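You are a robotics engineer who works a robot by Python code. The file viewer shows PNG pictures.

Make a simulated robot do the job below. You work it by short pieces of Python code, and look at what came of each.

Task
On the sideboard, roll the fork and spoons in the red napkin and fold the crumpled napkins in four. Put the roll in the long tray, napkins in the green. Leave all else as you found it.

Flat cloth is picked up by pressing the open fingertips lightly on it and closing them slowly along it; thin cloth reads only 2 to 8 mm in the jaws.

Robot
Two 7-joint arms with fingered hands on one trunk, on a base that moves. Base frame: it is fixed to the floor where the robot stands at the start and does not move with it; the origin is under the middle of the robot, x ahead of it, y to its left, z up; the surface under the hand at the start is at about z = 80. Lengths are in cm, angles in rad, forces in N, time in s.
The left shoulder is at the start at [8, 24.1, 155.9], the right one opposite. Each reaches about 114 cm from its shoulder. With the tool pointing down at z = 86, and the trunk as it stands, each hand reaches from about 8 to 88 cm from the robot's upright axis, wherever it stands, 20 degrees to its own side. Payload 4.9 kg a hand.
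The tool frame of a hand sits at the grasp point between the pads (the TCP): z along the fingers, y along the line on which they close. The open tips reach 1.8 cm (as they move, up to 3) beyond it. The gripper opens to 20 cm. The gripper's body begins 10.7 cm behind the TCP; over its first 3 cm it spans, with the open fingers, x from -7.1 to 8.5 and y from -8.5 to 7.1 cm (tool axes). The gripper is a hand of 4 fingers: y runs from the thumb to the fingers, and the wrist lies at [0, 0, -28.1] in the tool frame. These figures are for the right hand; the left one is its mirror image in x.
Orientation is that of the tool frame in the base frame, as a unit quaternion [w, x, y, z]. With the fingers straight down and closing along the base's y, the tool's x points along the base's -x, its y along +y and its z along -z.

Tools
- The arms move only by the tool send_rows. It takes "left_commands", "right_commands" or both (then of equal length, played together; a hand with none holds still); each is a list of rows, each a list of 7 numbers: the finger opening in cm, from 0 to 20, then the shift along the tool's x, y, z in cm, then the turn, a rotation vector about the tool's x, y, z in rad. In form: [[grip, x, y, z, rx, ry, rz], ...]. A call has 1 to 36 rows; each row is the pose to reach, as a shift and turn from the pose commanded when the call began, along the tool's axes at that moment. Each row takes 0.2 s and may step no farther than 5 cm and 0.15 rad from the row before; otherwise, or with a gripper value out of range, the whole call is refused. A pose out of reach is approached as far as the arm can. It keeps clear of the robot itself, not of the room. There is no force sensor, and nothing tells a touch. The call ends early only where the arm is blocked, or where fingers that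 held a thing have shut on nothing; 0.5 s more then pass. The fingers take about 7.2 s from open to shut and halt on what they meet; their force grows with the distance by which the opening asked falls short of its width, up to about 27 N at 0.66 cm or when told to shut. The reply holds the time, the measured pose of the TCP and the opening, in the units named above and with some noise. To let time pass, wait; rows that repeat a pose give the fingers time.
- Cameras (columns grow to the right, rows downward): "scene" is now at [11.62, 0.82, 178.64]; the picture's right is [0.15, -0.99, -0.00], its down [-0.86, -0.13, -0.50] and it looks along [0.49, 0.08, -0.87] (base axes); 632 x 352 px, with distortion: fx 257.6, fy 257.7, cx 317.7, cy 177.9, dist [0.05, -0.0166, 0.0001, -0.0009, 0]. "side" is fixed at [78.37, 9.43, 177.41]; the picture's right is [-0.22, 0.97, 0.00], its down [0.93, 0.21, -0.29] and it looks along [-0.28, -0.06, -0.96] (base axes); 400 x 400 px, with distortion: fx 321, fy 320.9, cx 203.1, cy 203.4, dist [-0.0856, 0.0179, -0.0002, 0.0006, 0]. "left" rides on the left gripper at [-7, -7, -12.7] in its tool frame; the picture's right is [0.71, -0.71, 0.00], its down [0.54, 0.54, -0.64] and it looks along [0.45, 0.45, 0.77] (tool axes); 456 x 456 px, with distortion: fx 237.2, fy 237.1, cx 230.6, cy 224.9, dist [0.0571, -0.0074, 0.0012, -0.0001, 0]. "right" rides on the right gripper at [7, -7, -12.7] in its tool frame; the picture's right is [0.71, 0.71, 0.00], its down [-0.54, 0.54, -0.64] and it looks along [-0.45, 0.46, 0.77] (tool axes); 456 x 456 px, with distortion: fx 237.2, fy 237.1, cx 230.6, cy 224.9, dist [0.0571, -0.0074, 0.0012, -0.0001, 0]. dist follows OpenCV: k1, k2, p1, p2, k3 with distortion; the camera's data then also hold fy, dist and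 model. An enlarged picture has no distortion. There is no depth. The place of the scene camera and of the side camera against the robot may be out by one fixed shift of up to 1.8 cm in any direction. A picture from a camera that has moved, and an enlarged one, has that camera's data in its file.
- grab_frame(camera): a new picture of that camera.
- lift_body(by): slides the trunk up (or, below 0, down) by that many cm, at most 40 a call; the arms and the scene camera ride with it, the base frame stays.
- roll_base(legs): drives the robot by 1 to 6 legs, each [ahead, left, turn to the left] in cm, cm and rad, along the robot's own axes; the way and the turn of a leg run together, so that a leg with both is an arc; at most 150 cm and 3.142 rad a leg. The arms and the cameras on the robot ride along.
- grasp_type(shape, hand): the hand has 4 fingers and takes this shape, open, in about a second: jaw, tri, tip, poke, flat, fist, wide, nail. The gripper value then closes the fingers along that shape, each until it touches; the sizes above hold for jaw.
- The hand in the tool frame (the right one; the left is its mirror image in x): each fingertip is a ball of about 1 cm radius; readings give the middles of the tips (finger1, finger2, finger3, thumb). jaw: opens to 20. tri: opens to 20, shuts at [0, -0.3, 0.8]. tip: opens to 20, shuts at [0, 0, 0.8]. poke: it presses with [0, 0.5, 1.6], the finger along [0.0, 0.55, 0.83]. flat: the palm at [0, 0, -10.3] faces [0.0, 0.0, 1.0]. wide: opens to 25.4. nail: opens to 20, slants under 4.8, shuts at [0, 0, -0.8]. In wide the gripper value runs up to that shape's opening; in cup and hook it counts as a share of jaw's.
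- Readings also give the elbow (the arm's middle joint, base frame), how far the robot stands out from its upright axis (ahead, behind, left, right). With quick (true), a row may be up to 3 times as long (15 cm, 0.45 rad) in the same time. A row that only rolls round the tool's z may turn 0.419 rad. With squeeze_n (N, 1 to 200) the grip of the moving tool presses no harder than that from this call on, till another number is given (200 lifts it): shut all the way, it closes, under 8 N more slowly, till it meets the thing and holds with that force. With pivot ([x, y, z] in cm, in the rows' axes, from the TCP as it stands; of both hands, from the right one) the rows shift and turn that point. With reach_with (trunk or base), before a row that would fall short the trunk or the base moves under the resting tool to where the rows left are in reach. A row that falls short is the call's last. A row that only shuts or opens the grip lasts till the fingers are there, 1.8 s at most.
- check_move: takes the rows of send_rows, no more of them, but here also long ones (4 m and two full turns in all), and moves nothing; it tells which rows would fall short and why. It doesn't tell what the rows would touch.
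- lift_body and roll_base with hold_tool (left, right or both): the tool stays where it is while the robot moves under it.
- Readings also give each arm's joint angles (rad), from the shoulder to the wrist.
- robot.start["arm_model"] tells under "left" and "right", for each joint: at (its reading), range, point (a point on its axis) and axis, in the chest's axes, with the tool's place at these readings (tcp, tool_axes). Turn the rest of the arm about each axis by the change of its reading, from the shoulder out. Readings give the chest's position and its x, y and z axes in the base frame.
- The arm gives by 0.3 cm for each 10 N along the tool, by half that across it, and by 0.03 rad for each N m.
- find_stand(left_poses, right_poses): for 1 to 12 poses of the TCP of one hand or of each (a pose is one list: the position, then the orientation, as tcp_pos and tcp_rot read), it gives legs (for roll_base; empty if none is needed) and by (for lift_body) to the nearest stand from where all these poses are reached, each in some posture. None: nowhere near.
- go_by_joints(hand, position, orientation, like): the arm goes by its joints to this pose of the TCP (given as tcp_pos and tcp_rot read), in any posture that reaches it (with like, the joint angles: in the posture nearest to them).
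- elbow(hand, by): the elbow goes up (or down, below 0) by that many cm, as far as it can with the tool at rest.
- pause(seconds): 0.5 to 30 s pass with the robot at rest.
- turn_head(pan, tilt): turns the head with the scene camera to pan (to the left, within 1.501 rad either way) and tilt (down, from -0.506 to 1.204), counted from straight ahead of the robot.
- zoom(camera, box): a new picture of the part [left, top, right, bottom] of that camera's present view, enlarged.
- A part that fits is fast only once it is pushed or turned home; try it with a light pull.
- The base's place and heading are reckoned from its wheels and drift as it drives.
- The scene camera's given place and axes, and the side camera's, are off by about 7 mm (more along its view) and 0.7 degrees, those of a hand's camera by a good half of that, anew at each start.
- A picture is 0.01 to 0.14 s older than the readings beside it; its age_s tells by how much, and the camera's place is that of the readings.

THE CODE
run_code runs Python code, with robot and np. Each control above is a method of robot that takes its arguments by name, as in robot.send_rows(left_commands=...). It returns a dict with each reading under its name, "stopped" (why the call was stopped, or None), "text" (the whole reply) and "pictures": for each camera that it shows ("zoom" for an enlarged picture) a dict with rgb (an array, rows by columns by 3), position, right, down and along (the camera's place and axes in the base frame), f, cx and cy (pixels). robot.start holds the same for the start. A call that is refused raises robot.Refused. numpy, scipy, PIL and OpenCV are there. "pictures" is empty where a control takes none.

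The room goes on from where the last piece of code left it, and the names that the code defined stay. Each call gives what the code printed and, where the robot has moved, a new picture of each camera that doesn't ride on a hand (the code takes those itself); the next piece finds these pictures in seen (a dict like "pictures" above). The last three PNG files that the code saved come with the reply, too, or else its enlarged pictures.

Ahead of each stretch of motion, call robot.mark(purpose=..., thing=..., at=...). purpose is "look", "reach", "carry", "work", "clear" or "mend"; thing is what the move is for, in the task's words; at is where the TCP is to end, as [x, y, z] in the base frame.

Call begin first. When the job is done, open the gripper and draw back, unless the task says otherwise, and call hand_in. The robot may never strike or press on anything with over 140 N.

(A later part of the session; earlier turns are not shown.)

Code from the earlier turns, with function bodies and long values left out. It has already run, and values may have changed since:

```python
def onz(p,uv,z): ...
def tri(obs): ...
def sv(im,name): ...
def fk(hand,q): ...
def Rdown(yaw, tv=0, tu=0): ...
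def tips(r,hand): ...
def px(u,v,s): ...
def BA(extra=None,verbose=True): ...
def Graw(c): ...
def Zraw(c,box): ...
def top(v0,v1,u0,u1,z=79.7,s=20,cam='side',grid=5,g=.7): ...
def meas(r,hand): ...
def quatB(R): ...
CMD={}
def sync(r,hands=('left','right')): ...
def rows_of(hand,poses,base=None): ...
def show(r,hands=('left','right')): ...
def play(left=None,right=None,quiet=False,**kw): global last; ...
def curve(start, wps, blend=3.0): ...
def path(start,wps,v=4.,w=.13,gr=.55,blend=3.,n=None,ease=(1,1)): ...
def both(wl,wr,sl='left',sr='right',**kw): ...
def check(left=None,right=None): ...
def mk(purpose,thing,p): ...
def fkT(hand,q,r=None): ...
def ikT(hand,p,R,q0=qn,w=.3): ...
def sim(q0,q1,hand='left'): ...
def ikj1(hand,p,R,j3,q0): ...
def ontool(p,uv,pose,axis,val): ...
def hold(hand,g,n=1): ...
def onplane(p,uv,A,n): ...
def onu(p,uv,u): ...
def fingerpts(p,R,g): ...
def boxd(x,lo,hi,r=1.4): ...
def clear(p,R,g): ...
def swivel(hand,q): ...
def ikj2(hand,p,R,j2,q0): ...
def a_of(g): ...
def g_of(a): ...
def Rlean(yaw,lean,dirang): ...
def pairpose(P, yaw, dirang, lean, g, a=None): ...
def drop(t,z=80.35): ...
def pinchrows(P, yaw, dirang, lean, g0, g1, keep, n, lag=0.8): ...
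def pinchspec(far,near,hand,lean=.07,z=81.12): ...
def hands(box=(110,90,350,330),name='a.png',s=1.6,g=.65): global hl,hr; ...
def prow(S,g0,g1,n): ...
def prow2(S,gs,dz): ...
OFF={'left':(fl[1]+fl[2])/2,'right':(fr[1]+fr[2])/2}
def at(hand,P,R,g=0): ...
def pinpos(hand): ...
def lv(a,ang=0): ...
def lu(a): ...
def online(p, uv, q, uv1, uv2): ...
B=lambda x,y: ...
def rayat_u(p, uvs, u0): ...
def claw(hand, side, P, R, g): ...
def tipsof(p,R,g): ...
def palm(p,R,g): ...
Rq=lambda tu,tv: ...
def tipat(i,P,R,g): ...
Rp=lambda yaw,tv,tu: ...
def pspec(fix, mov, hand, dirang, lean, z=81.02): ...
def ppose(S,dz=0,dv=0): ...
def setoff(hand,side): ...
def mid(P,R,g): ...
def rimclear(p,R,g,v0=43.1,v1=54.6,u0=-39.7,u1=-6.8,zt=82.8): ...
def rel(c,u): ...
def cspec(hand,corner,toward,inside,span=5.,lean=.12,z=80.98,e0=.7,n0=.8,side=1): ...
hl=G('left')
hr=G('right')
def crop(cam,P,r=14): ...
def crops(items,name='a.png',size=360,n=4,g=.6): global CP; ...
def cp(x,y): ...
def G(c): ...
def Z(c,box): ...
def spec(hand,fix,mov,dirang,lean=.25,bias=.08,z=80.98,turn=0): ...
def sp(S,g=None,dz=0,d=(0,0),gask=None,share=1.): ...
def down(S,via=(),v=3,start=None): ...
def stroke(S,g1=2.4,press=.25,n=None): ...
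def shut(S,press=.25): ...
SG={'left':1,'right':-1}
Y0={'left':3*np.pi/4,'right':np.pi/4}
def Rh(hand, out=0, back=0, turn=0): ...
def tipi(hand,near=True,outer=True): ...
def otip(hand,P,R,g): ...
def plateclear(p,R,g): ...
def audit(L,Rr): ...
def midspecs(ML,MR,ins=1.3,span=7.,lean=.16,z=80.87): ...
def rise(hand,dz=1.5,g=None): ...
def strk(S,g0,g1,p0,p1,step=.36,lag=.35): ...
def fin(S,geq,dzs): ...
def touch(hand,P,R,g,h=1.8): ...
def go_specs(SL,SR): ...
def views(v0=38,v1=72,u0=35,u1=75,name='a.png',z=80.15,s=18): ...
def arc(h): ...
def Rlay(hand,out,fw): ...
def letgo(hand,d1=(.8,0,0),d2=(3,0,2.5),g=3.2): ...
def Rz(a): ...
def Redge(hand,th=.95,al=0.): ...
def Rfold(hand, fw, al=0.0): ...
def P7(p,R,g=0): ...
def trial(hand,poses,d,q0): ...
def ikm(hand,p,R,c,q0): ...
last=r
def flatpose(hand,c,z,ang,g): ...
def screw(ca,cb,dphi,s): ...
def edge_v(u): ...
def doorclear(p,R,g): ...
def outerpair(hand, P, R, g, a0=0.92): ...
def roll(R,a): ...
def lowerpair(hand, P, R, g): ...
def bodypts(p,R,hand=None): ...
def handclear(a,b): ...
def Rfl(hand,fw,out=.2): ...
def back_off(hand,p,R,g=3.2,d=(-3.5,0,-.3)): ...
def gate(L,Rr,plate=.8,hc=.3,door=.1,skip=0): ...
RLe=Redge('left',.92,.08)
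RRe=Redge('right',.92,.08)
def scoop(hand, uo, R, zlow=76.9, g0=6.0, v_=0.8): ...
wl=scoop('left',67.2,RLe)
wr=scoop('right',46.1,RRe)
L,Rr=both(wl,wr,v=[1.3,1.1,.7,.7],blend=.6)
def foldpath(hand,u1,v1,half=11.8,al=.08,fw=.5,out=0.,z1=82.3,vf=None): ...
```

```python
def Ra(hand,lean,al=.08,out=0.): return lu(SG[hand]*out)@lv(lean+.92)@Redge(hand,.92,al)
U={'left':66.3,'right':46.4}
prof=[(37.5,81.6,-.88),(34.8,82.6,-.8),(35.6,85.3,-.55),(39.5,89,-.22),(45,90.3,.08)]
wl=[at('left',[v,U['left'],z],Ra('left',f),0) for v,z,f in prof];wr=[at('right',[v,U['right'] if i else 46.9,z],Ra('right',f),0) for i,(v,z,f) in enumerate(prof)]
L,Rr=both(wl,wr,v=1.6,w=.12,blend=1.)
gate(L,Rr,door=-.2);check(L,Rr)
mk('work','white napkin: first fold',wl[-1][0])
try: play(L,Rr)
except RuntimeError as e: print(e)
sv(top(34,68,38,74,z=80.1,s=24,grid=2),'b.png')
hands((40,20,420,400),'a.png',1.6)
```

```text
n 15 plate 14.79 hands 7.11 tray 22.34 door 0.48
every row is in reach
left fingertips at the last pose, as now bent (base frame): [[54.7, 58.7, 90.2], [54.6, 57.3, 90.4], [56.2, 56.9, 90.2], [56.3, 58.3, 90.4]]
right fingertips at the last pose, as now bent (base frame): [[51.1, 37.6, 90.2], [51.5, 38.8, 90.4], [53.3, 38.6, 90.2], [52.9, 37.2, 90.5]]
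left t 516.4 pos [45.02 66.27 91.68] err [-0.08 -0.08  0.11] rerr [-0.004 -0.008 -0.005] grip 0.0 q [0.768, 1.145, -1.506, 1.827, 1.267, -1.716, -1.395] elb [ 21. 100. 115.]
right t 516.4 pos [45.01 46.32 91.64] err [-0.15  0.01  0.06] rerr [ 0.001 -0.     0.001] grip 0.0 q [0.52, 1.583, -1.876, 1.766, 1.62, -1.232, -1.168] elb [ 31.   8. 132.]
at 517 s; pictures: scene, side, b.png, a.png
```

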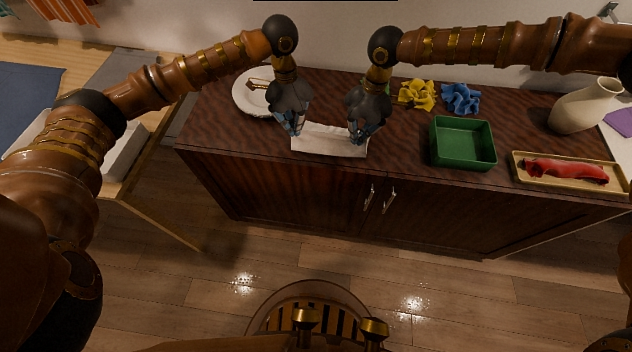

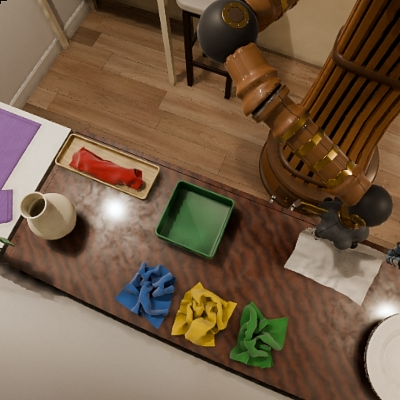

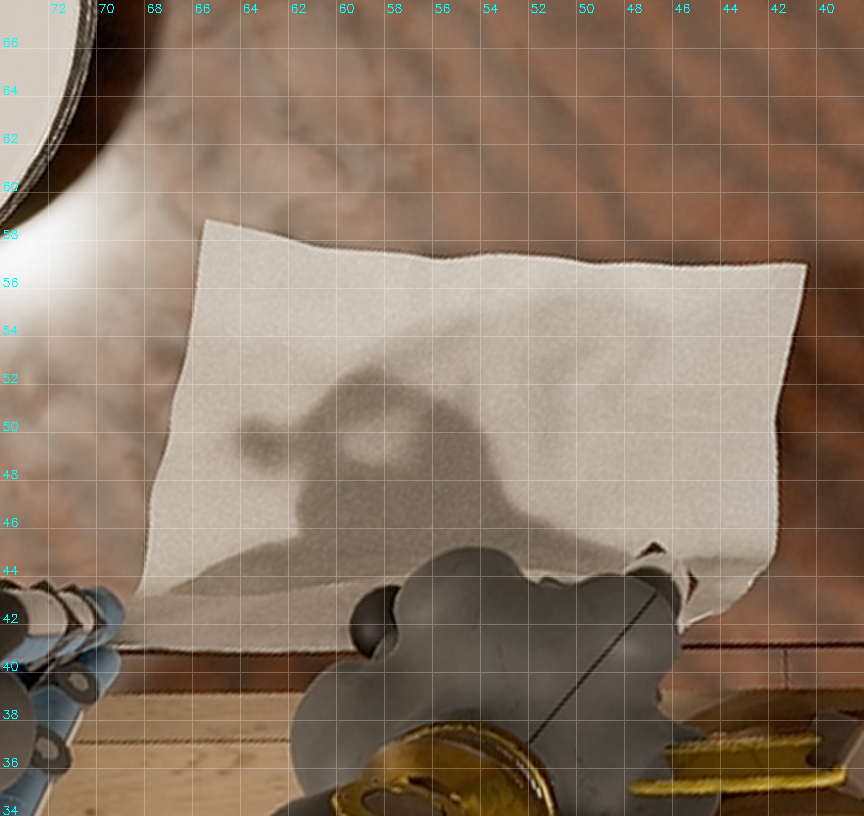

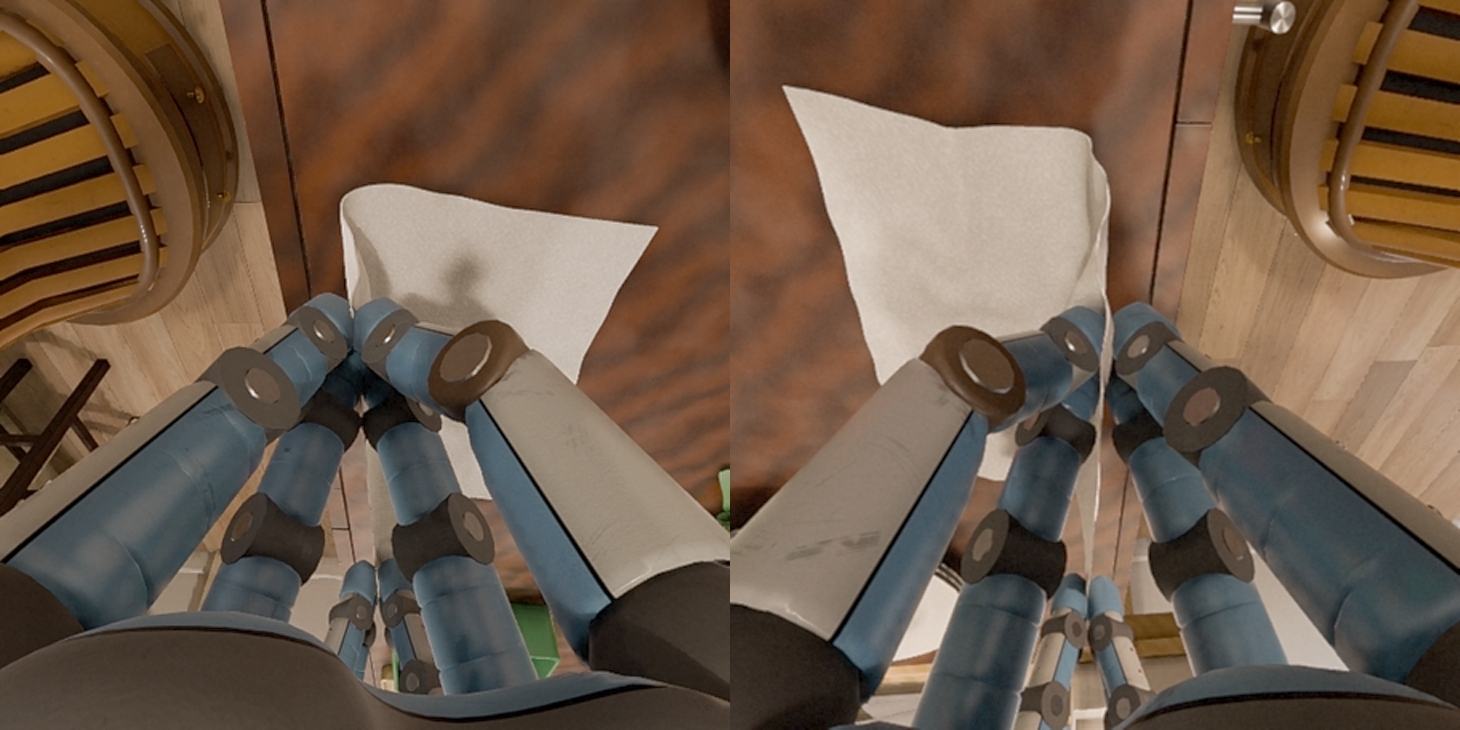

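```python
def fold_down(TL,TR,al=.08,fw=.55,z1=82.2,outs=(0,0)):
    TL=np.array(TL,float);TR=np.array(TR,float);d=TL-TR;t=np.arctan2(d[1],d[0])-np.pi/2;W=[]
    for h,T,o in(('left',TL,outs[0]),('right',TR,outs[1])):
        P0=pinpos(h);m=P0[:2]+.55*(T-P0[:2])
        W.append([at(h,[m[0],m[1]+.25*(T[1]-P0[1]),z1+.58*(P0[2]-z1)],Rz(t*.6)@Ra(h,.36,al,o*.6),0),at(h,[T[0],T[1],z1],Rz(t)@Ra(h,fw,al,o),0)])
    return both(W[0],W[1],v=1.6,w=.12,blend=2,ease=(1,1.5))
L,Rr=fold_down((56.3,63.6),(55.0,43.7))
gate(L,Rr);check(L,Rr)
mk('work','white napkin: first fold',L[-1][0])
try: play(L,Rr)
except RuntimeError as e: print(e)
views(38,66,35,75)
hands((60,40,400,380),'b.png',1.6)
```

```text
n 12 plate 3.65 hands 7.73 tray 17.25 door 9
left hand would fall short: row 12 (row 12: the arm is stretched; short by 0.3 cm and 0.0 rad; the last pose is in reach with the trunk moved by -5.0 cm; with reach_with the robot looks for a place from which the rows are in reach)
left fingertips at the last pose, as now bent (base frame): [[65.5, 54.1, 82.6], [65.5, 52.7, 82.6], [66.7, 52.3, 81.8], [67.0, 53.6, 82.0]]
right fingertips at the last pose, as now bent (base frame): [[60.5, 33.3, 82.6], [61.1, 34.7, 82.7], [62.5, 34.3, 81.7], [62.2, 32.9, 81.9]]
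left t 520.5 pos [57.21 63.45 83.39] err [ 0.26 -0.15  0.1 ] rerr [-0.002 -0.01   0.003] grip 0.0 q [-0.11, 1.272, -1.447, 0.058, 1.543, -1.806, -2.297] elb [ 31.  66. 120.]
right t 520.5 pos [55.67 43.5  83.31] err [-0.05 -0.07  0.04] rerr [-0.005 -0.002  0.001] grip 0.0 q [0.119, 1.323, -1.806, 0.583, 1.962, -1.67, -1.866] elb [ 33.  26. 121.]
at 520 s; pictures: scene, side, a.png, b.png
```

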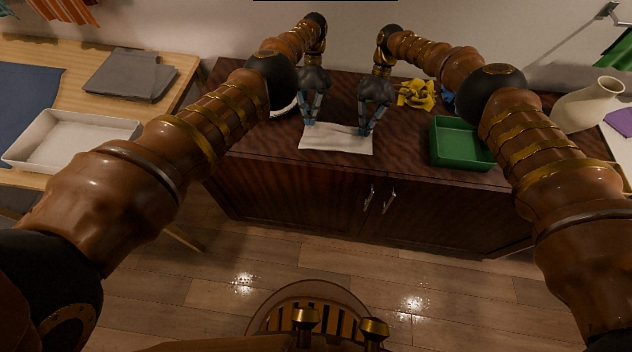

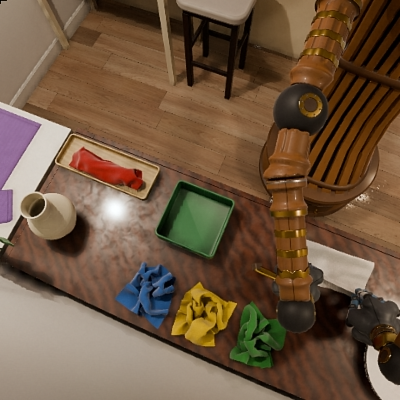

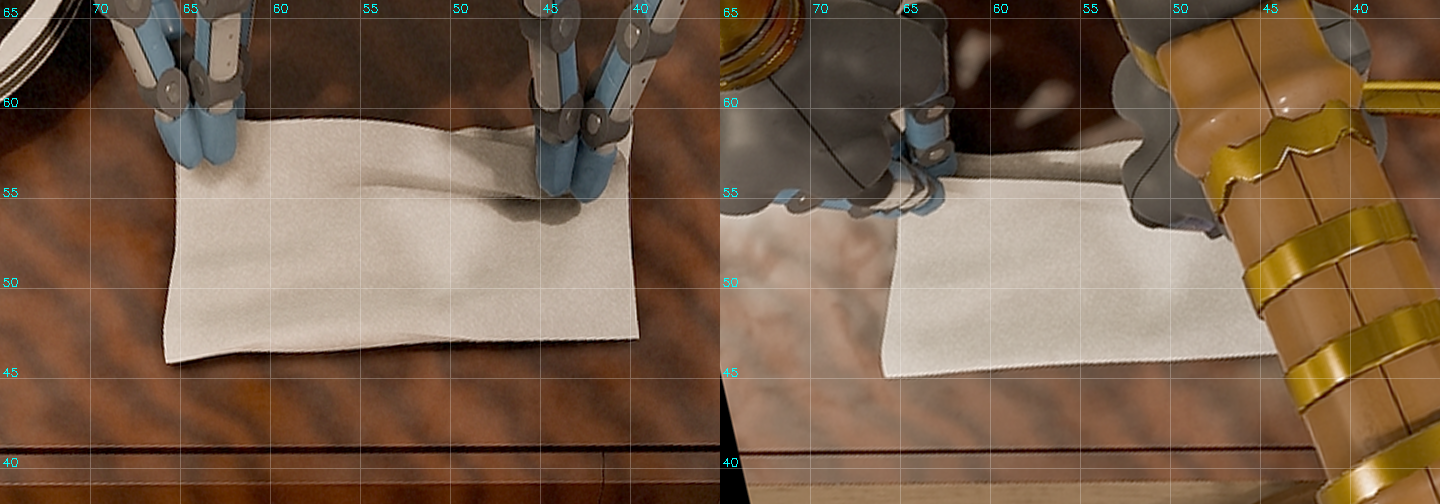

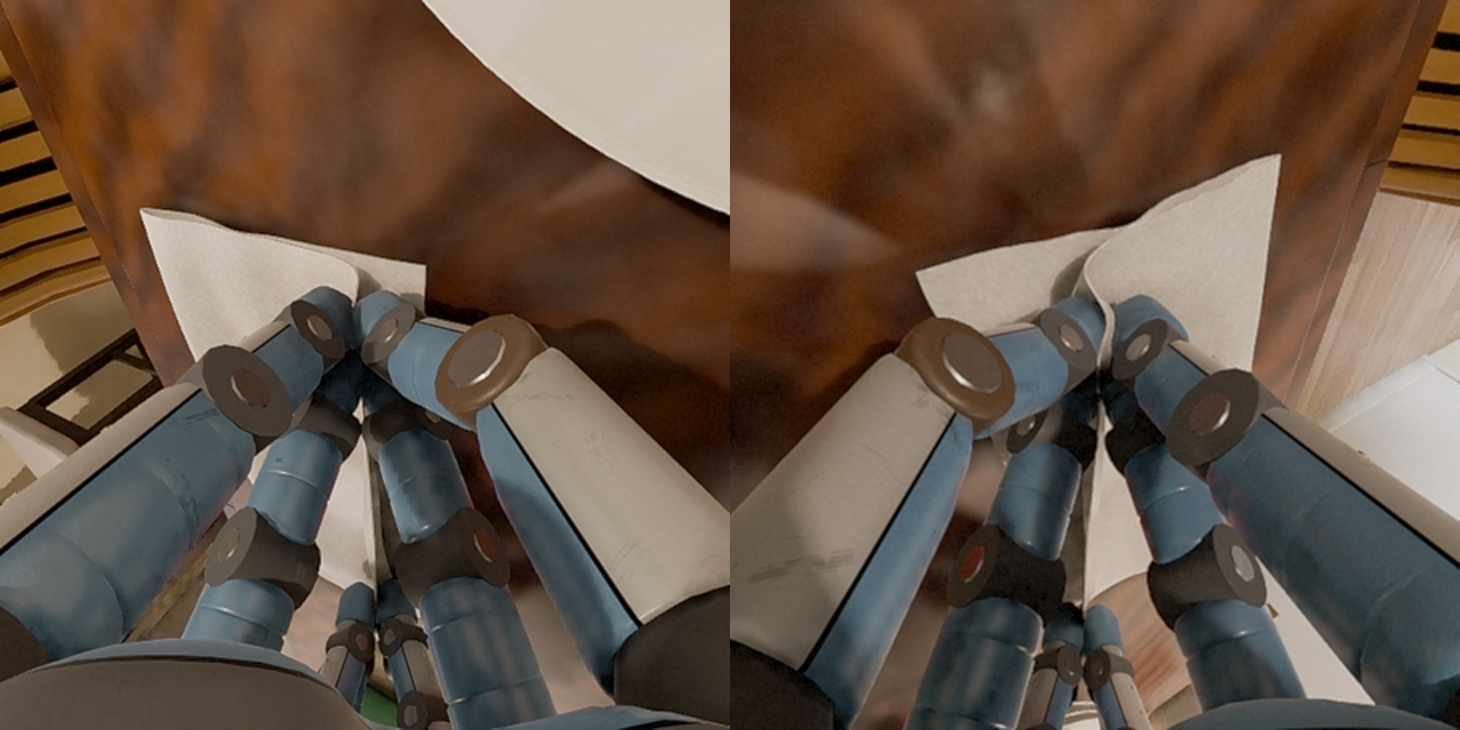

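```python
sync(last,['left'])
print('FL',onz(hl,px(425,266,1.6),80.1).round(2),'foldL',onz(hl,px(140,209,1.6),80.4).round(2))
print('FR',onz(hr,px(917-730,272,1.6),80.1).round(2),'foldR',onz(hr,px(1280-730,155,1.6),80.3).round(2))
print(tips(last,'left').mean(0),tips(last,'right').mean(0))
hands((150,130,310,290),'b.png',1.6)
```

```text
FL [57.73 65.43 80.1 ] foldL [44.74 65.73 80.4 ]
FR [59.5  40.14 80.1 ] foldR [46.65 39.72 80.3 ]
[56.57453503 63.4159994  82.28680147] [55.02395427 43.56924895 82.18268699]
at 520 s; pictures: b.png
```

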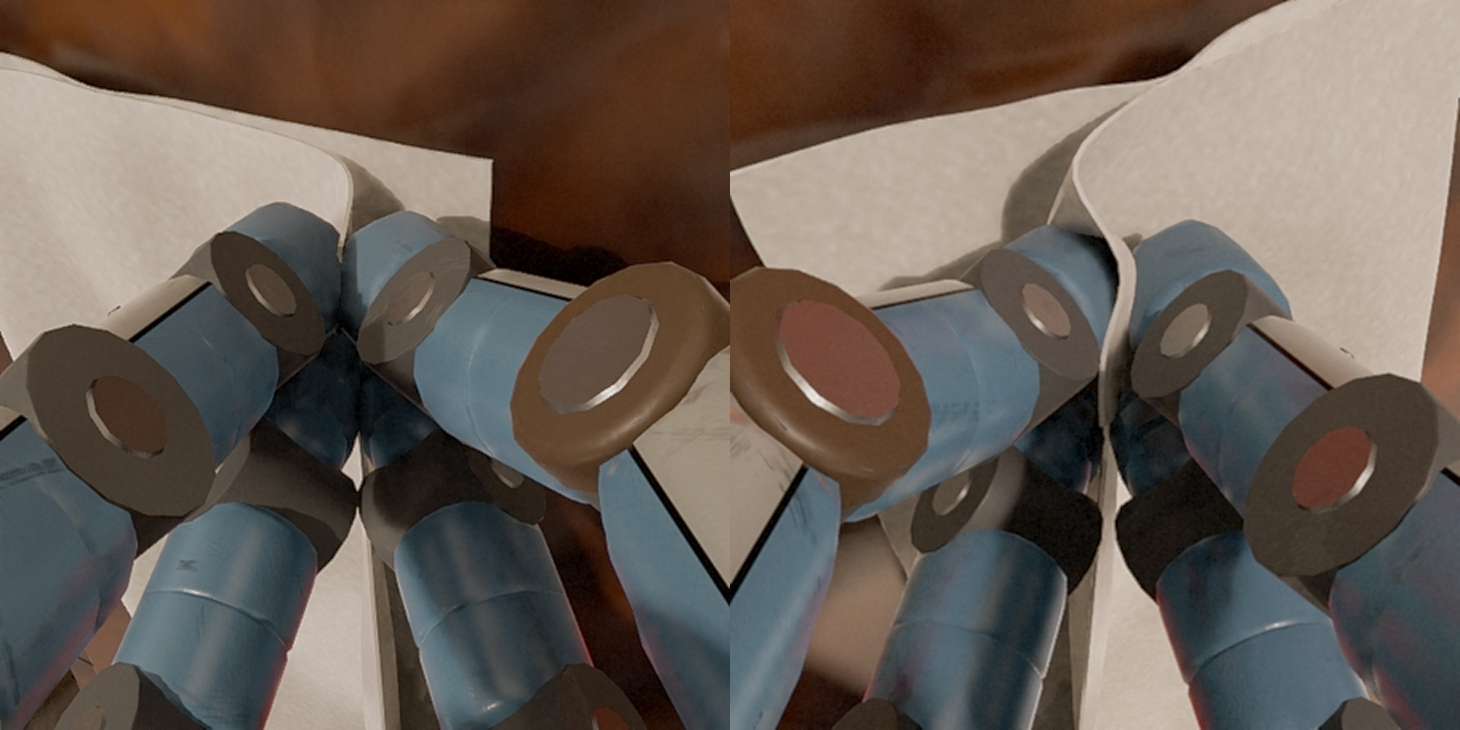

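```python
def release_fw(hand,pre=0.,fwd=2.8,dl=-.2,g=2.4,up_=2.5,side=0.):
    P0=pinpos(hand);R0=CMD[hand][1];R1=lv(dl*.6)@R0;R2=lv(dl)@R0
    rows=path(hand,[at(hand,P0+[pre,0,0],lv(dl*.2)@R0,0)],v=.7,ease=(.5,.5)) if pre else []
    s=rows[-1] if rows else tuple(CMD[hand])
    rows+=[(s[0]+[.05*i,0,0],s[1],g) for i in(1,2,3)]
    return rows+path(rows[-1],[at(hand,P0+[pre+fwd,side*.5,.15],R1,g),at(hand,P0+[pre+fwd+.7,side,up_],R2,g)],v=.8,blend=.8)
L=release_fw('left',0,2.2,-.3,side=.5);Rr=release_fw('right',1.3,3.3,-.2,side=-.5)
gate(L,Rr);check(L+[L[-1]]*(len(Rr)-len(L)),Rr)
```

```text
n 15 plate 2.64 hands 7.48 tray 16.8 door 9
every row is in reach
left fingertips at the last pose, as now bent (base frame): [[68.2, 54.1, 85.0], [68.1, 52.8, 85.1], [69.5, 52.4, 84.7], [69.7, 53.7, 84.9]]
right fingertips at the last pose, as now bent (base frame): [[65.7, 31.8, 84.9], [66.2, 33.2, 85.0], [67.8, 32.9, 84.3], [67.4, 31.4, 84.6]]
at 520 s; pictures: scene, side
```

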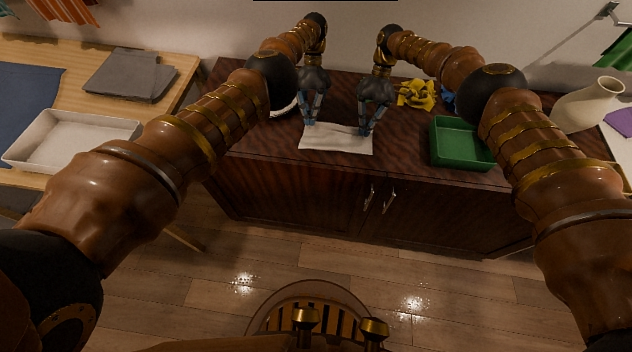

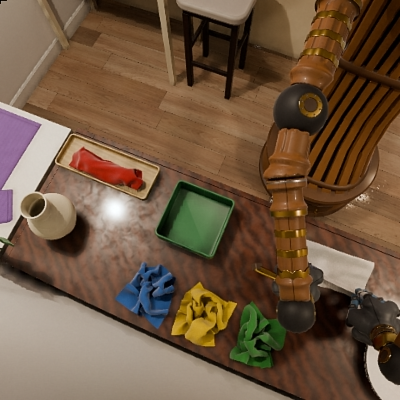

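```python
mk('clear','white napkin: let the hem go',L[-1][0])
play(L,Rr)
views(38,66,35,75)
```

```text
left t 524.5 pos [59.25 64.04 86.17] err [-0.51  0.09  0.14] rerr [ 0.005  0.004 -0.001] grip 2.5 q [0.356, 1.23, -1.449, 1.014, 1.384, -1.669, -1.817] elb [ 30.  86. 119.]
right t 524.5 pos [60.79 43.05 85.95] err [ 0.   -0.02  0.06] rerr [-0.003 -0.002 -0.002] grip 2.26 q [0.187, 1.403, -1.833, 0.724, 1.916, -1.515, -1.817] elb [ 34.  23. 125.]
at 525 s; pictures: scene, side, a.png
```

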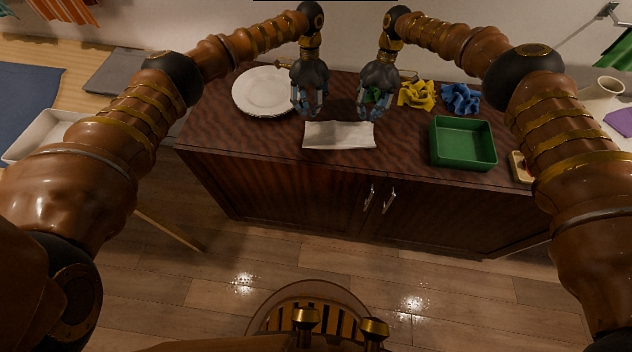

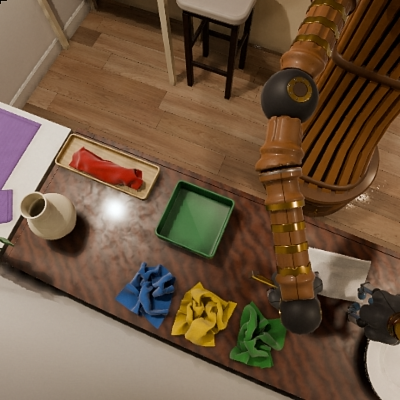

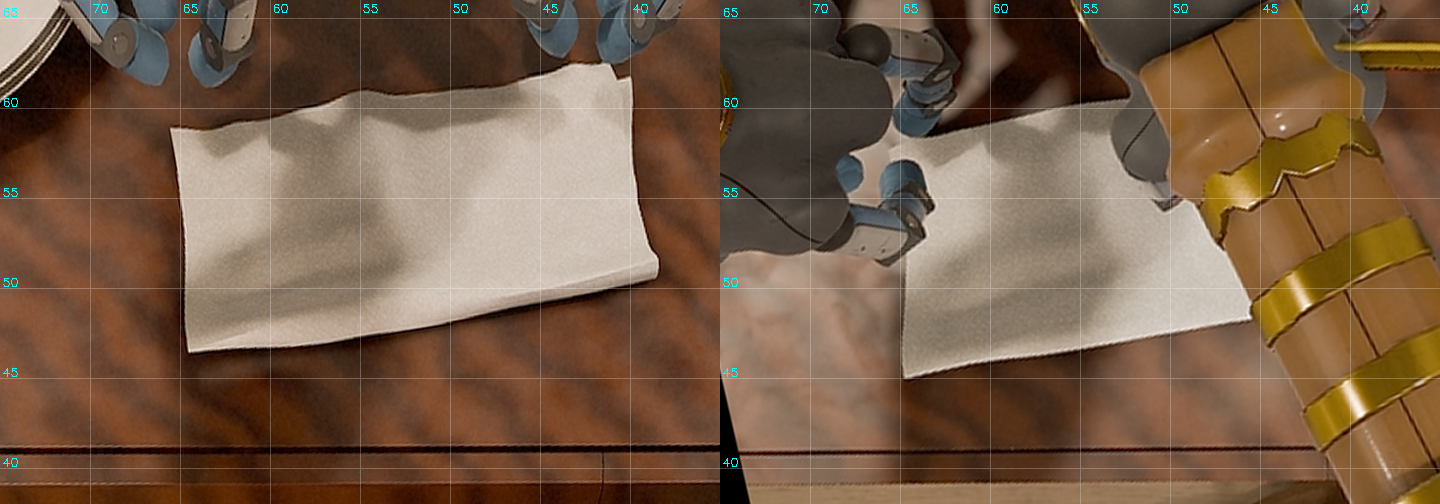

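```python
sync(last,['left'])
gq=g_of(4.7);ph=np.radians(-84);c_a=np.array([54.2,52.4])
wl=[mid([52,70,88],Rh('left',.2,.1),4.),mid([37,72,86],Redge('left',.6,.3),5.)]
wr=[flatpose('right',c_a,84.5,ph,gq)]
Rr=path('right',wr,v=2.5,w=.14);L=path('left',wl,v=2.5,blend=4)
gate(L,Rr);check(L+[L[-1]]*(len(Rr)-len(L)),Rr)
mk('reach','white napkin: press the strip',wr[-1][0])
play(L,Rr)
views(38,66,35,75)
sv(top(42,66,36,68,z=80.3,s=24,cam='right',grid=2),'b.png')
```

```text
n 19 plate 4.33 hands 9.26 tray 16.66 door 4.09
every row is in reach
left fingertips at the last pose, as now bent (base frame): [[48.1, 66.8, 85.0], [46.7, 64.0, 85.0], [49.0, 62.8, 86.8], [50.4, 65.6, 86.8]]
right fingertips at the last pose, as now bent (base frame): [[60.9, 44.2, 84.6], [63.9, 44.0, 84.6], [63.6, 40.9, 84.6], [60.6, 41.1, 84.6]]
left t 529.4 pos [36.51 72.22 86.58] err [-0.06  0.09 -0.08] rerr [-0.008 -0.003 -0.003] grip 4.99 q [1.424, 1.042, -2.068, 2.389, 0.438, -1.218, -1.543] elb [ -2. 111. 109.]
right t 529.4 pos [54.19 52.39 85.34] err [-0.01 -0.01  0.04] rerr [-0.002  0.001  0.   ] grip 11.12 q [0.23, 1.585, -2.051, 1.382, 1.679, -1.101, 0.246] elb [ 34.  20. 132.]
at 529 s; pictures: scene, side, a.png, b.png
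```

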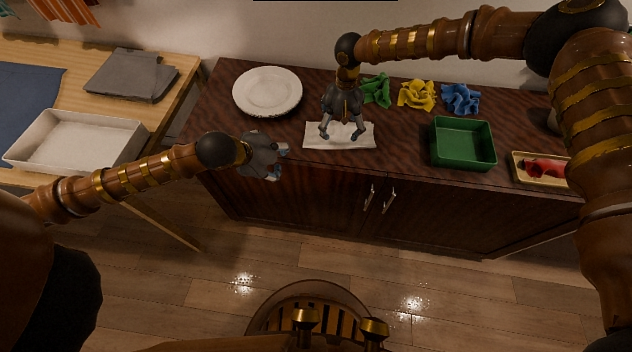

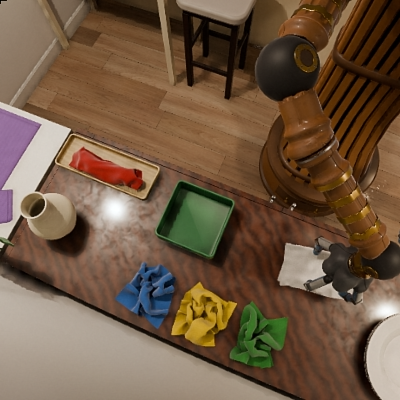

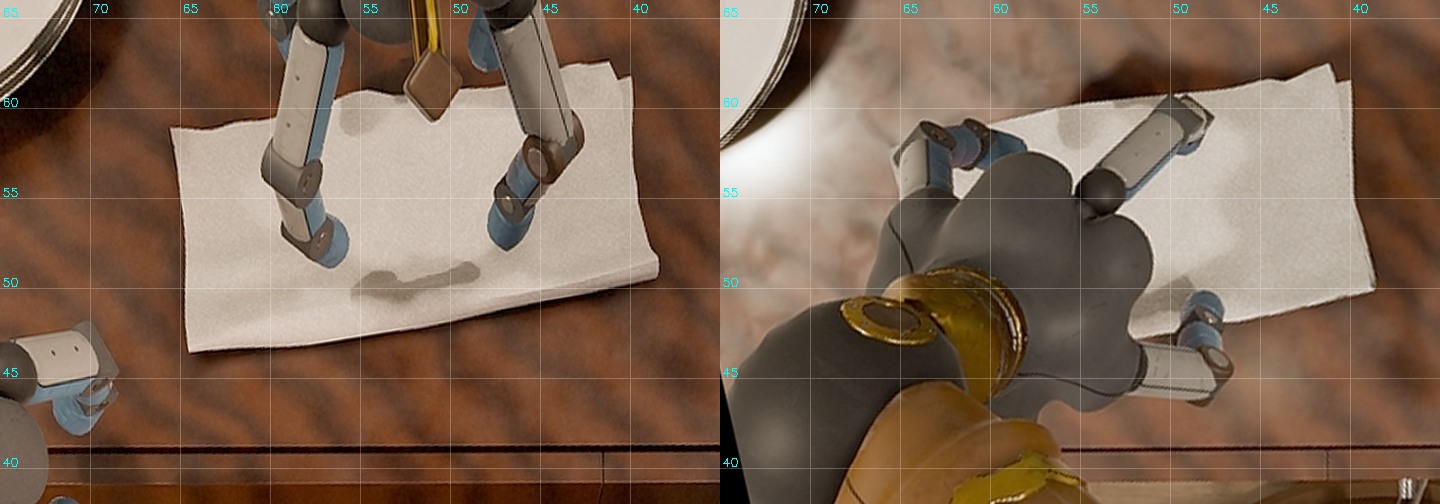

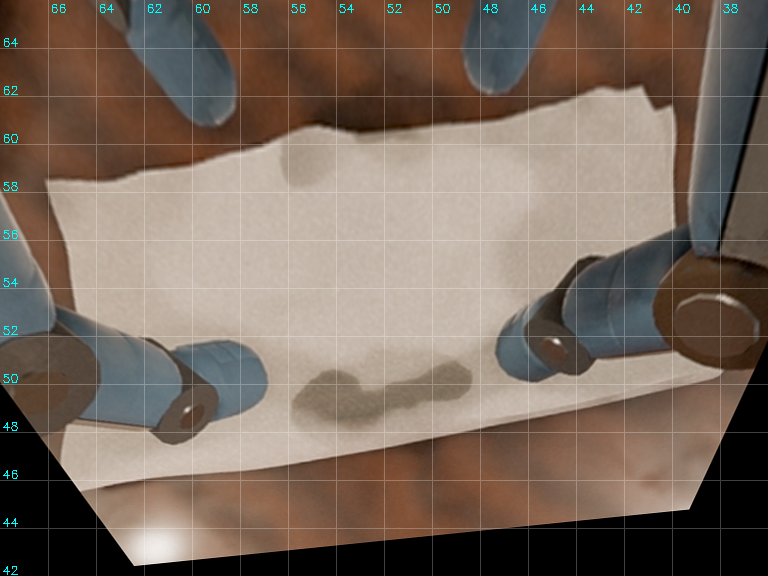

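```python
def turn_strip(hand,c_a,a0,c_b,a1,g,zp=80.98):
    c_a=np.array(c_a,float);c_b=np.array(c_b,float)
    down_=path(hand,[flatpose(hand,c_a,82.0,a0,g),flatpose(hand,c_a,zp,a0,g)],v=[1.8,.45],blend=.6)
    w=[flatpose(hand,c_a+(c_b-c_a)*np.array([sv_,su]),zp,a0+(a1-a0)*s,g) for s,sv_,su in[(.35,0,.4),(.7,.1,.8),(.95,.4,1),(1,1,1)]]
    return down_,path(down_[-1],w,v=1.3,w=.11,blend=.5)
D_,T_=turn_strip('right',(53.9,52.4),np.radians(-82),(49.75,54.4),np.radians(3),gq)
gate([],D_+T_);check(None,D_+T_)
play(None,D_,quiet=True);print(tips(last,'right').round(2))
mk('work','white napkin: turn the strip to the front edge',T_[-1][0])
play(None,T_)
views(32,68,35,75)
```

```text
n 23 plate 18.32 hands 6.38 tray 22.6 door 4.59
every row is in reach
right fingertips at the last pose, as now bent (base frame): [[53.1, 41.2, 81.0], [54.1, 50.3, 81.0], [63.3, 49.3, 81.0], [62.3, 40.1, 81.0]]
[[48.65 56.35 81.31]
 [57.85 57.54 81.3 ]
 [59.12 48.52 81.24]
 [50.02 47.14 81.3 ]]
right t 534.9 pos [49.86 54.37 82.06] err [ 0.11 -0.03  0.28] rerr [-0.001  0.002 -0.004] grip 11.15 q [0.223, 1.539, -2.058, 1.464, 1.588, -1.08, -1.145] elb [ 34.  21. 130.]
at 535 s; pictures: scene, side, a.png
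```

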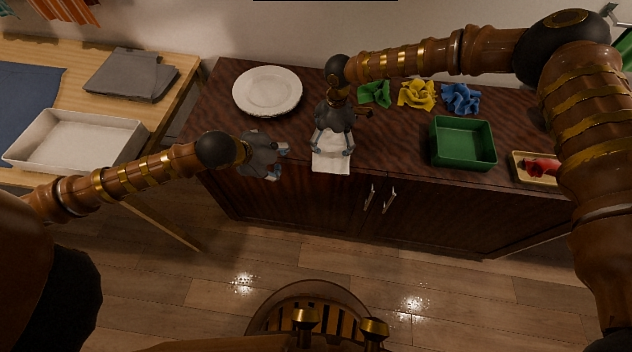

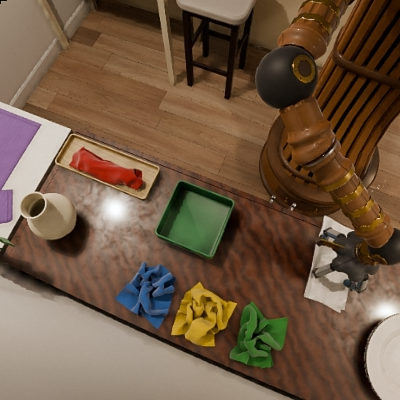

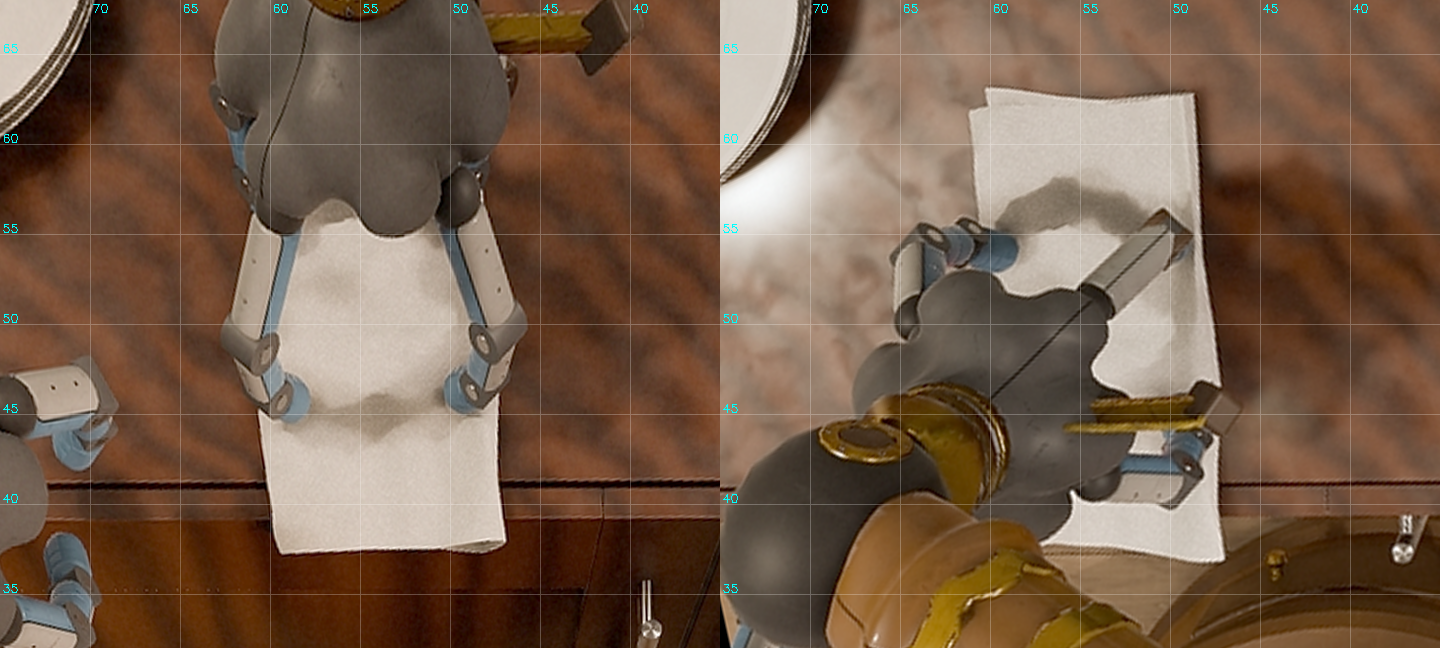

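```python
def Rs_(hand,lean,be): return lv(lean)@lu(SG[hand]*be)@Rdown(Y0[hand])
for be in(.4,.5,.6):
    RLe=Rs_('left',-.9,be);RRe=Rs_('right',-.9,be);o=[]
    for gl,gr in((4.2,5.),(2.6,2.6),(0,0)):
        a=otip('left',[37.9,58.8,78.2],RLe,gl);b=otip('right',[38.0,47.7,78.2],RRe,gr);o.append((handclear(a,b),doorclear(*a),doorclear(*b)))
    print(be,o);print(tipsof(*otip('right',[38.0,47.7,78.2],RRe,5.)))
```

```text
0.4 [(-1.62, np.float64(0.29), np.float64(0.33)), (0.4, np.float64(-0.28), np.float64(-0.28)), (2.99, np.float64(-0.75), np.float64(-0.69))]
[[38.  47.7 78.2]
 [36.5 52.3 79.4]
 [39.6 52.3 83.3]
 [41.1 47.7 82.1]]
0.5 [(-0.7, np.float64(0.29), np.float64(0.33)), (1.77, np.float64(-0.28), np.float64(-0.28)), (4.41, np.float64(-0.82), np.float64(-0.77))]
[[38.  47.7 78.2]
 [36.1 52.  79.7]
 [39.2 52.  83.6]
 [41.1 47.7 82.1]]
0.6 [(0.31, np.float64(0.29), np.float64(0.33)), (2.63, np.float64(-0.28), np.float64(-0.28)), (5.67, np.float64(-0.92), np.float64(-0.87))]
[[38.  47.7 78.2]
 [35.8 51.8 79.9]
 [38.9 51.8 83.8]
 [41.1 47.7 82.1]]
at 535 s; pictures: none, as the robot has not moved
```

```python
for al in(.5,.6,.7,.8):
    RLe=Redge('left',.92,al);RRe=Redge('right',.92,al);o=[]
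    for gl,gr in((4.2,5.),(4.2,0),(2.6,2.6),(0,0)):
        a=otip('left',[37.9,58.8,78.2],RLe,gl) if gl>3 else outerpair('left',[38.45,58.7,80.5],RLe,gl)
        b=otip('right',[38.0,47.7,78.2],RRe,gr) if gr>3 else outerpair('right',[38.55,47.9,80.55],RRe,gr)
        o.append((handclear(a,b),float(doorclear(*a)),float(doorclear(*b))))
    print(al,o);print(tipsof(*otip('right',[38.0,47.7,78.2],RRe,5.)).tolist(),tipsof(*outerpair('right',[38.55,47.9,80.55],RRe,.4)).tolist())
```

```text
0.5 [(-2.38, 0.29, 0.33), (-2.45, 0.29, 0.19), (-1.02, 0.26, 0.31), (0.12, 0.14, 0.19)]
[[38.0, 47.7, 78.2], [35.6, 52.0, 78.2], [38.3, 53.5, 82.1], [40.6, 49.1, 82.1]] [[38.1, 47.7, 79.9], [37.3, 49.2, 79.9], [38.2, 49.7, 81.2], [39.0, 48.2, 81.2]]
0.6 [(-2.41, 0.29, 0.33), (-1.63, 0.29, 0.21), (-0.19, 0.15, 0.2), (0.95, 0.15, 0.21)]
[[38.0, 47.7, 78.2], [35.2, 51.8, 78.2], [37.7, 53.5, 82.1], [40.5, 49.4, 82.1]] [[38.1, 47.7, 79.9], [37.1, 49.1, 79.9], [38.0, 49.6, 81.2], [38.9, 48.2, 81.2]]
0.7 [(-2.49, 0.29, 0.33), (-0.74, 0.29, 0.23), (0.73, 0.03, 0.09), (1.85, 0.17, 0.23)]
[[38.0, 47.7, 78.2], [34.8, 51.5, 78.2], [37.1, 53.4, 82.1], [40.3, 49.6, 82.1]] [[38.1, 47.6, 79.9], [37.0, 48.9, 79.9], [37.8, 49.6, 81.2], [38.9, 48.3, 81.2]]
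0.8 [(-2.62, 0.29, 0.33), (0.22, 0.29, 0.23), (1.7, -0.09, -0.03), (2.82, 0.19, 0.23)]
[[38.0, 47.7, 78.2], [34.4, 51.1, 78.2], [36.5, 53.3, 82.1], [40.1, 49.9, 82.1]] [[38.1, 47.6, 79.9], [36.9, 48.8, 79.9], [37.6, 49.5, 81.2], [38.9, 48.3, 81.2]]
at 535 s; pictures: none, as the robot has not moved
```

```python
BE=.6;RLe=Rs_('left',-.9,BE);RRe=Rs_('right',-.9,BE)
p,R,g=CMD['right'];p1=p+[-.45,0,0]
wr=[(p1,R,g),(p1+[0,0,1.2],R,g),(p1+[-2,-1,3.5],R,g-1),otip('right',[36,45.5,83],Rs_('right',-.7,.45),5.5),otip('right',[34.6,46.6,78.6],RRe,4.8)]
wl=[otip('left',[35,64,82],Rs_('left',-.8,.5),4.4),otip('left',[34.6,60,78.4],RLe,4.2)]
Rr=path('right',wr,v=[.5,1,2.5,3,2],w=.14,blend=.8);L=path('left',wl,v=2,n=len(Rr),ease=(4,1))
gate(L,Rr);check(L,Rr)
mk('reach','white napkin: corners of the strip',wr[-1][0])
play(L,Rr)
views(32,68,35,75)
hands((60,40,400,380),'b.png',1.6)
```

```text
n 17 plate 18.35 hands 2.73 tray 20.8 door 1.59
every row is in reach
left fingertips at the last pose, as now bent (base frame): [[44.2, 53.5, 78.1], [41.4, 50.0, 79.8], [44.4, 49.5, 83.6], [47.1, 53.0, 81.9]]
right fingertips at the last pose, as now bent (base frame): [[41.3, 38.3, 76.2], [38.4, 46.6, 79.3], [44.1, 45.6, 86.7], [46.9, 37.3, 83.4]]
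left t 538.7 pos [34.46 58.65 81.21] err [-0.02  0.01 -0.09] rerr [0.    0.003 0.004] grip 4.29 q [1.642, 0.834, -2.402, 2.215, 0.185, -0.539, -1.538] elb [-11. 106. 101.]
right t 538.7 pos [34.43 48.1  81.79] err [-0.08 -0.04  0.05] rerr [-0.002  0.    -0.003] grip 5.15 q [0.997, 1.182, -2.454, 2.229, -0.469, -0.817, -0.396] elb [ 14.  -6. 113.]
at 539 s; pictures: scene, side, a.png, b.png
```

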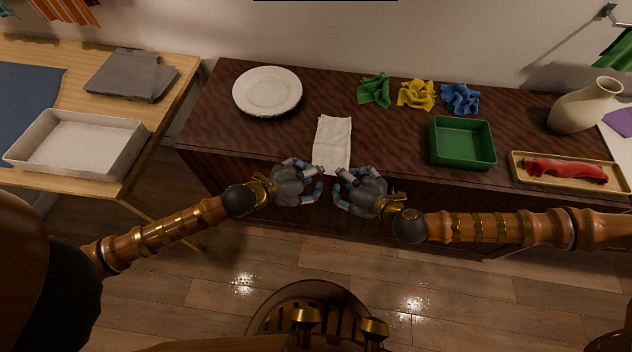

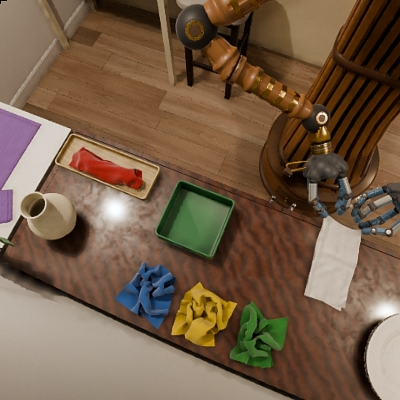

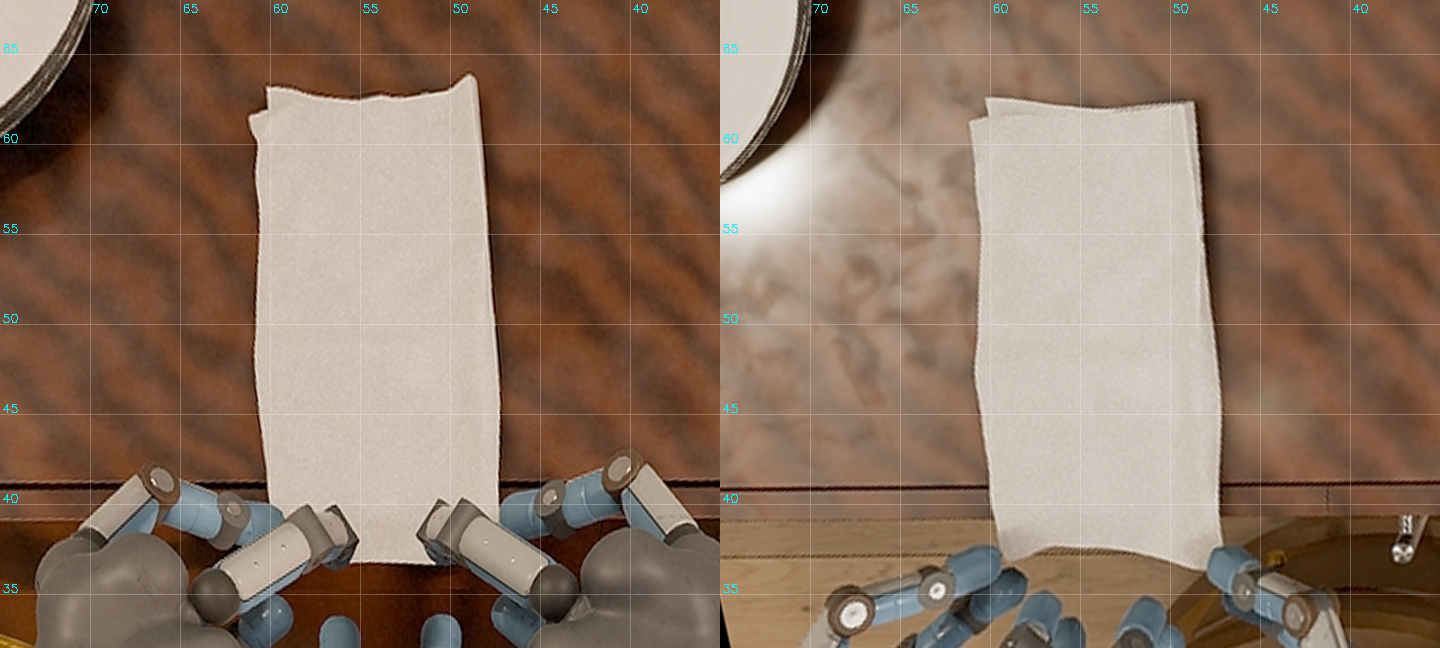

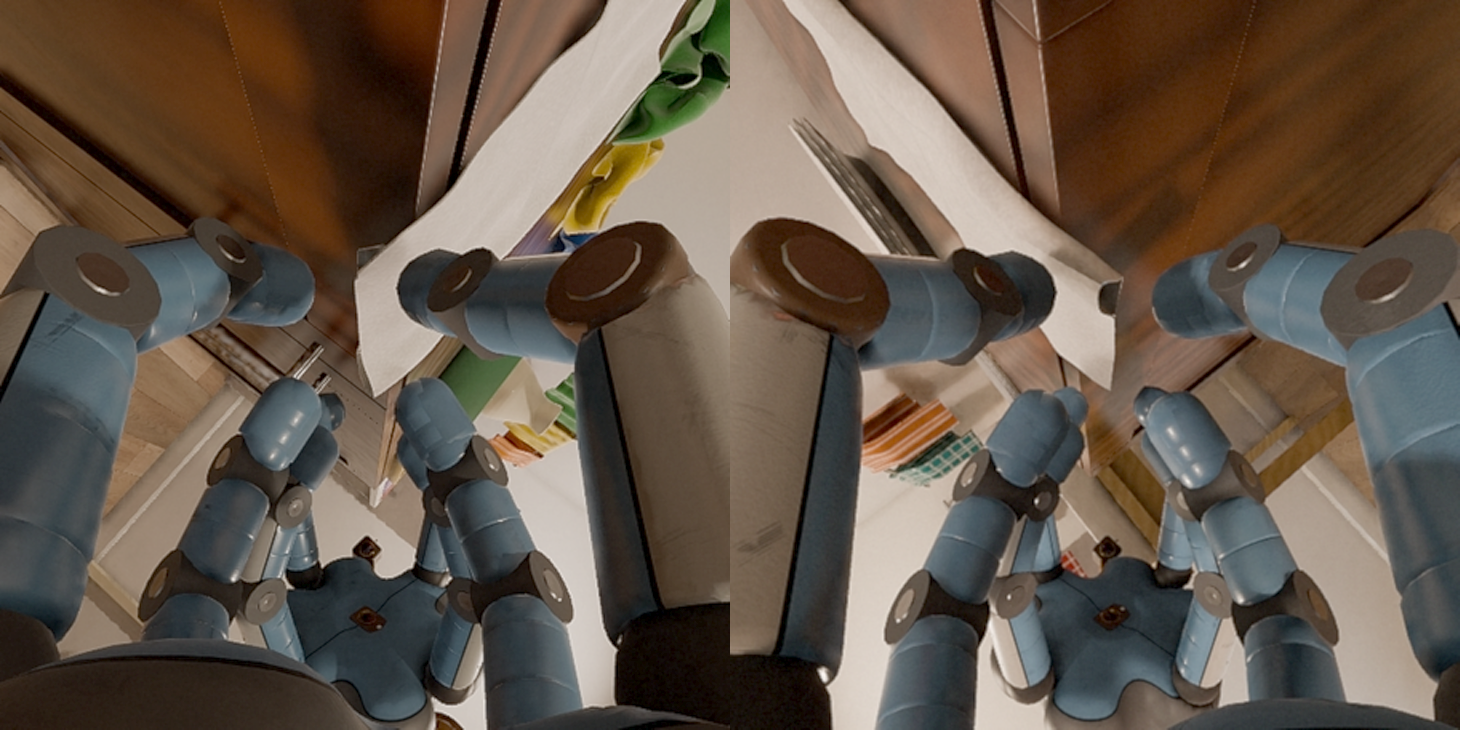

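```python
print(tri([(hl,px(355,280,1.6)),(hr,px(1110-730,390,1.6))]),tri([(hl,px(375,398,1.6)),(hr,px(1121-730,281,1.6))]))
def scoop2(hand,uo,R,zlow=78.2,g0=4.3,zc=80.75):
    ev=edge_v(uo)
    return [otip(hand,[ev-3.6,uo,zlow],R,g0),otip(hand,[ev-1.4,uo,zlow],R,g0),otip(hand,[ev-1.4,uo,79.3],R,g0-1.0),outerpair(hand,[ev-1.0,uo,zc],R,2.4)]
wl=scoop2('left',58.6,RLe,78.0,4.2);wr=scoop2('right',48.0,RRe,78.3,4.8)
L,Rr=both(wl,wr,v=[1.3,1.1,.6,.6],blend=.6)
gate(L,Rr,hc=-.1);check(L,Rr)
```

```text
(array([36.48, 59.35, 79.48]), [0.18, 0.18]) (array([36.41, 46.83, 80.06]), [0.24, 0.24])
n 10 plate 22.48 hands -0.02 tray 21.01 door 0.4
every row is in reach
left fingertips at the last pose, as now bent (base frame): [[46.9, 52.5, 78.5], [44.3, 49.3, 80.1], [47.1, 48.8, 83.6], [49.6, 52.1, 82.0]]
right fingertips at the last pose, as now bent (base frame): [[44.8, 40.0, 78.7], [43.4, 43.9, 80.2], [46.2, 43.3, 83.6], [47.7, 39.2, 82.2]]
at 539 s; pictures: scene, side
```

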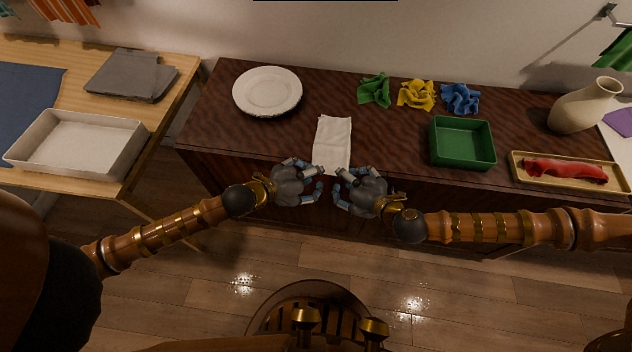

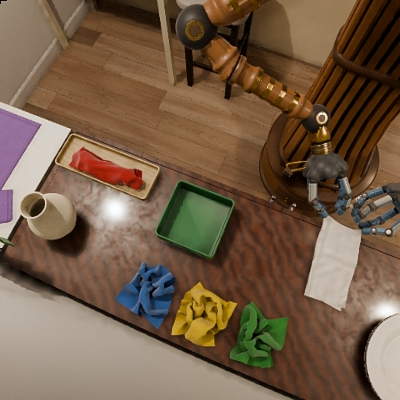

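```python
def scoop2(hand,uo,R,zlow=78.2,g0=4.3,zc=80.9,dep=1.3):
    ev=edge_v(uo)
    return [otip(hand,[ev-3.8,uo,zlow],R,g0),otip(hand,[ev-1.9,uo,zlow],R,g0),otip(hand,[ev-1.9,uo,79.7],R,g0-.8),outerpair(hand,[ev-dep,uo,zc],R,2.4)]
wl=scoop2('left',58.7,RLe,78.0,3.9);wr=scoop2('right',47.7,RRe,78.4,4.5)
L,Rr=both(wl,wr,v=[1.3,1.1,.6,.6],blend=.6)
gate(L,Rr)
play(L,Rr,quiet=True)
hands((100,80,360,340),'a.png',1.6)
```

```text
n 9 plate 22.85 hands 0.72 tray 20.87 door 0.3
at 543 s; pictures: scene, side, a.png
```

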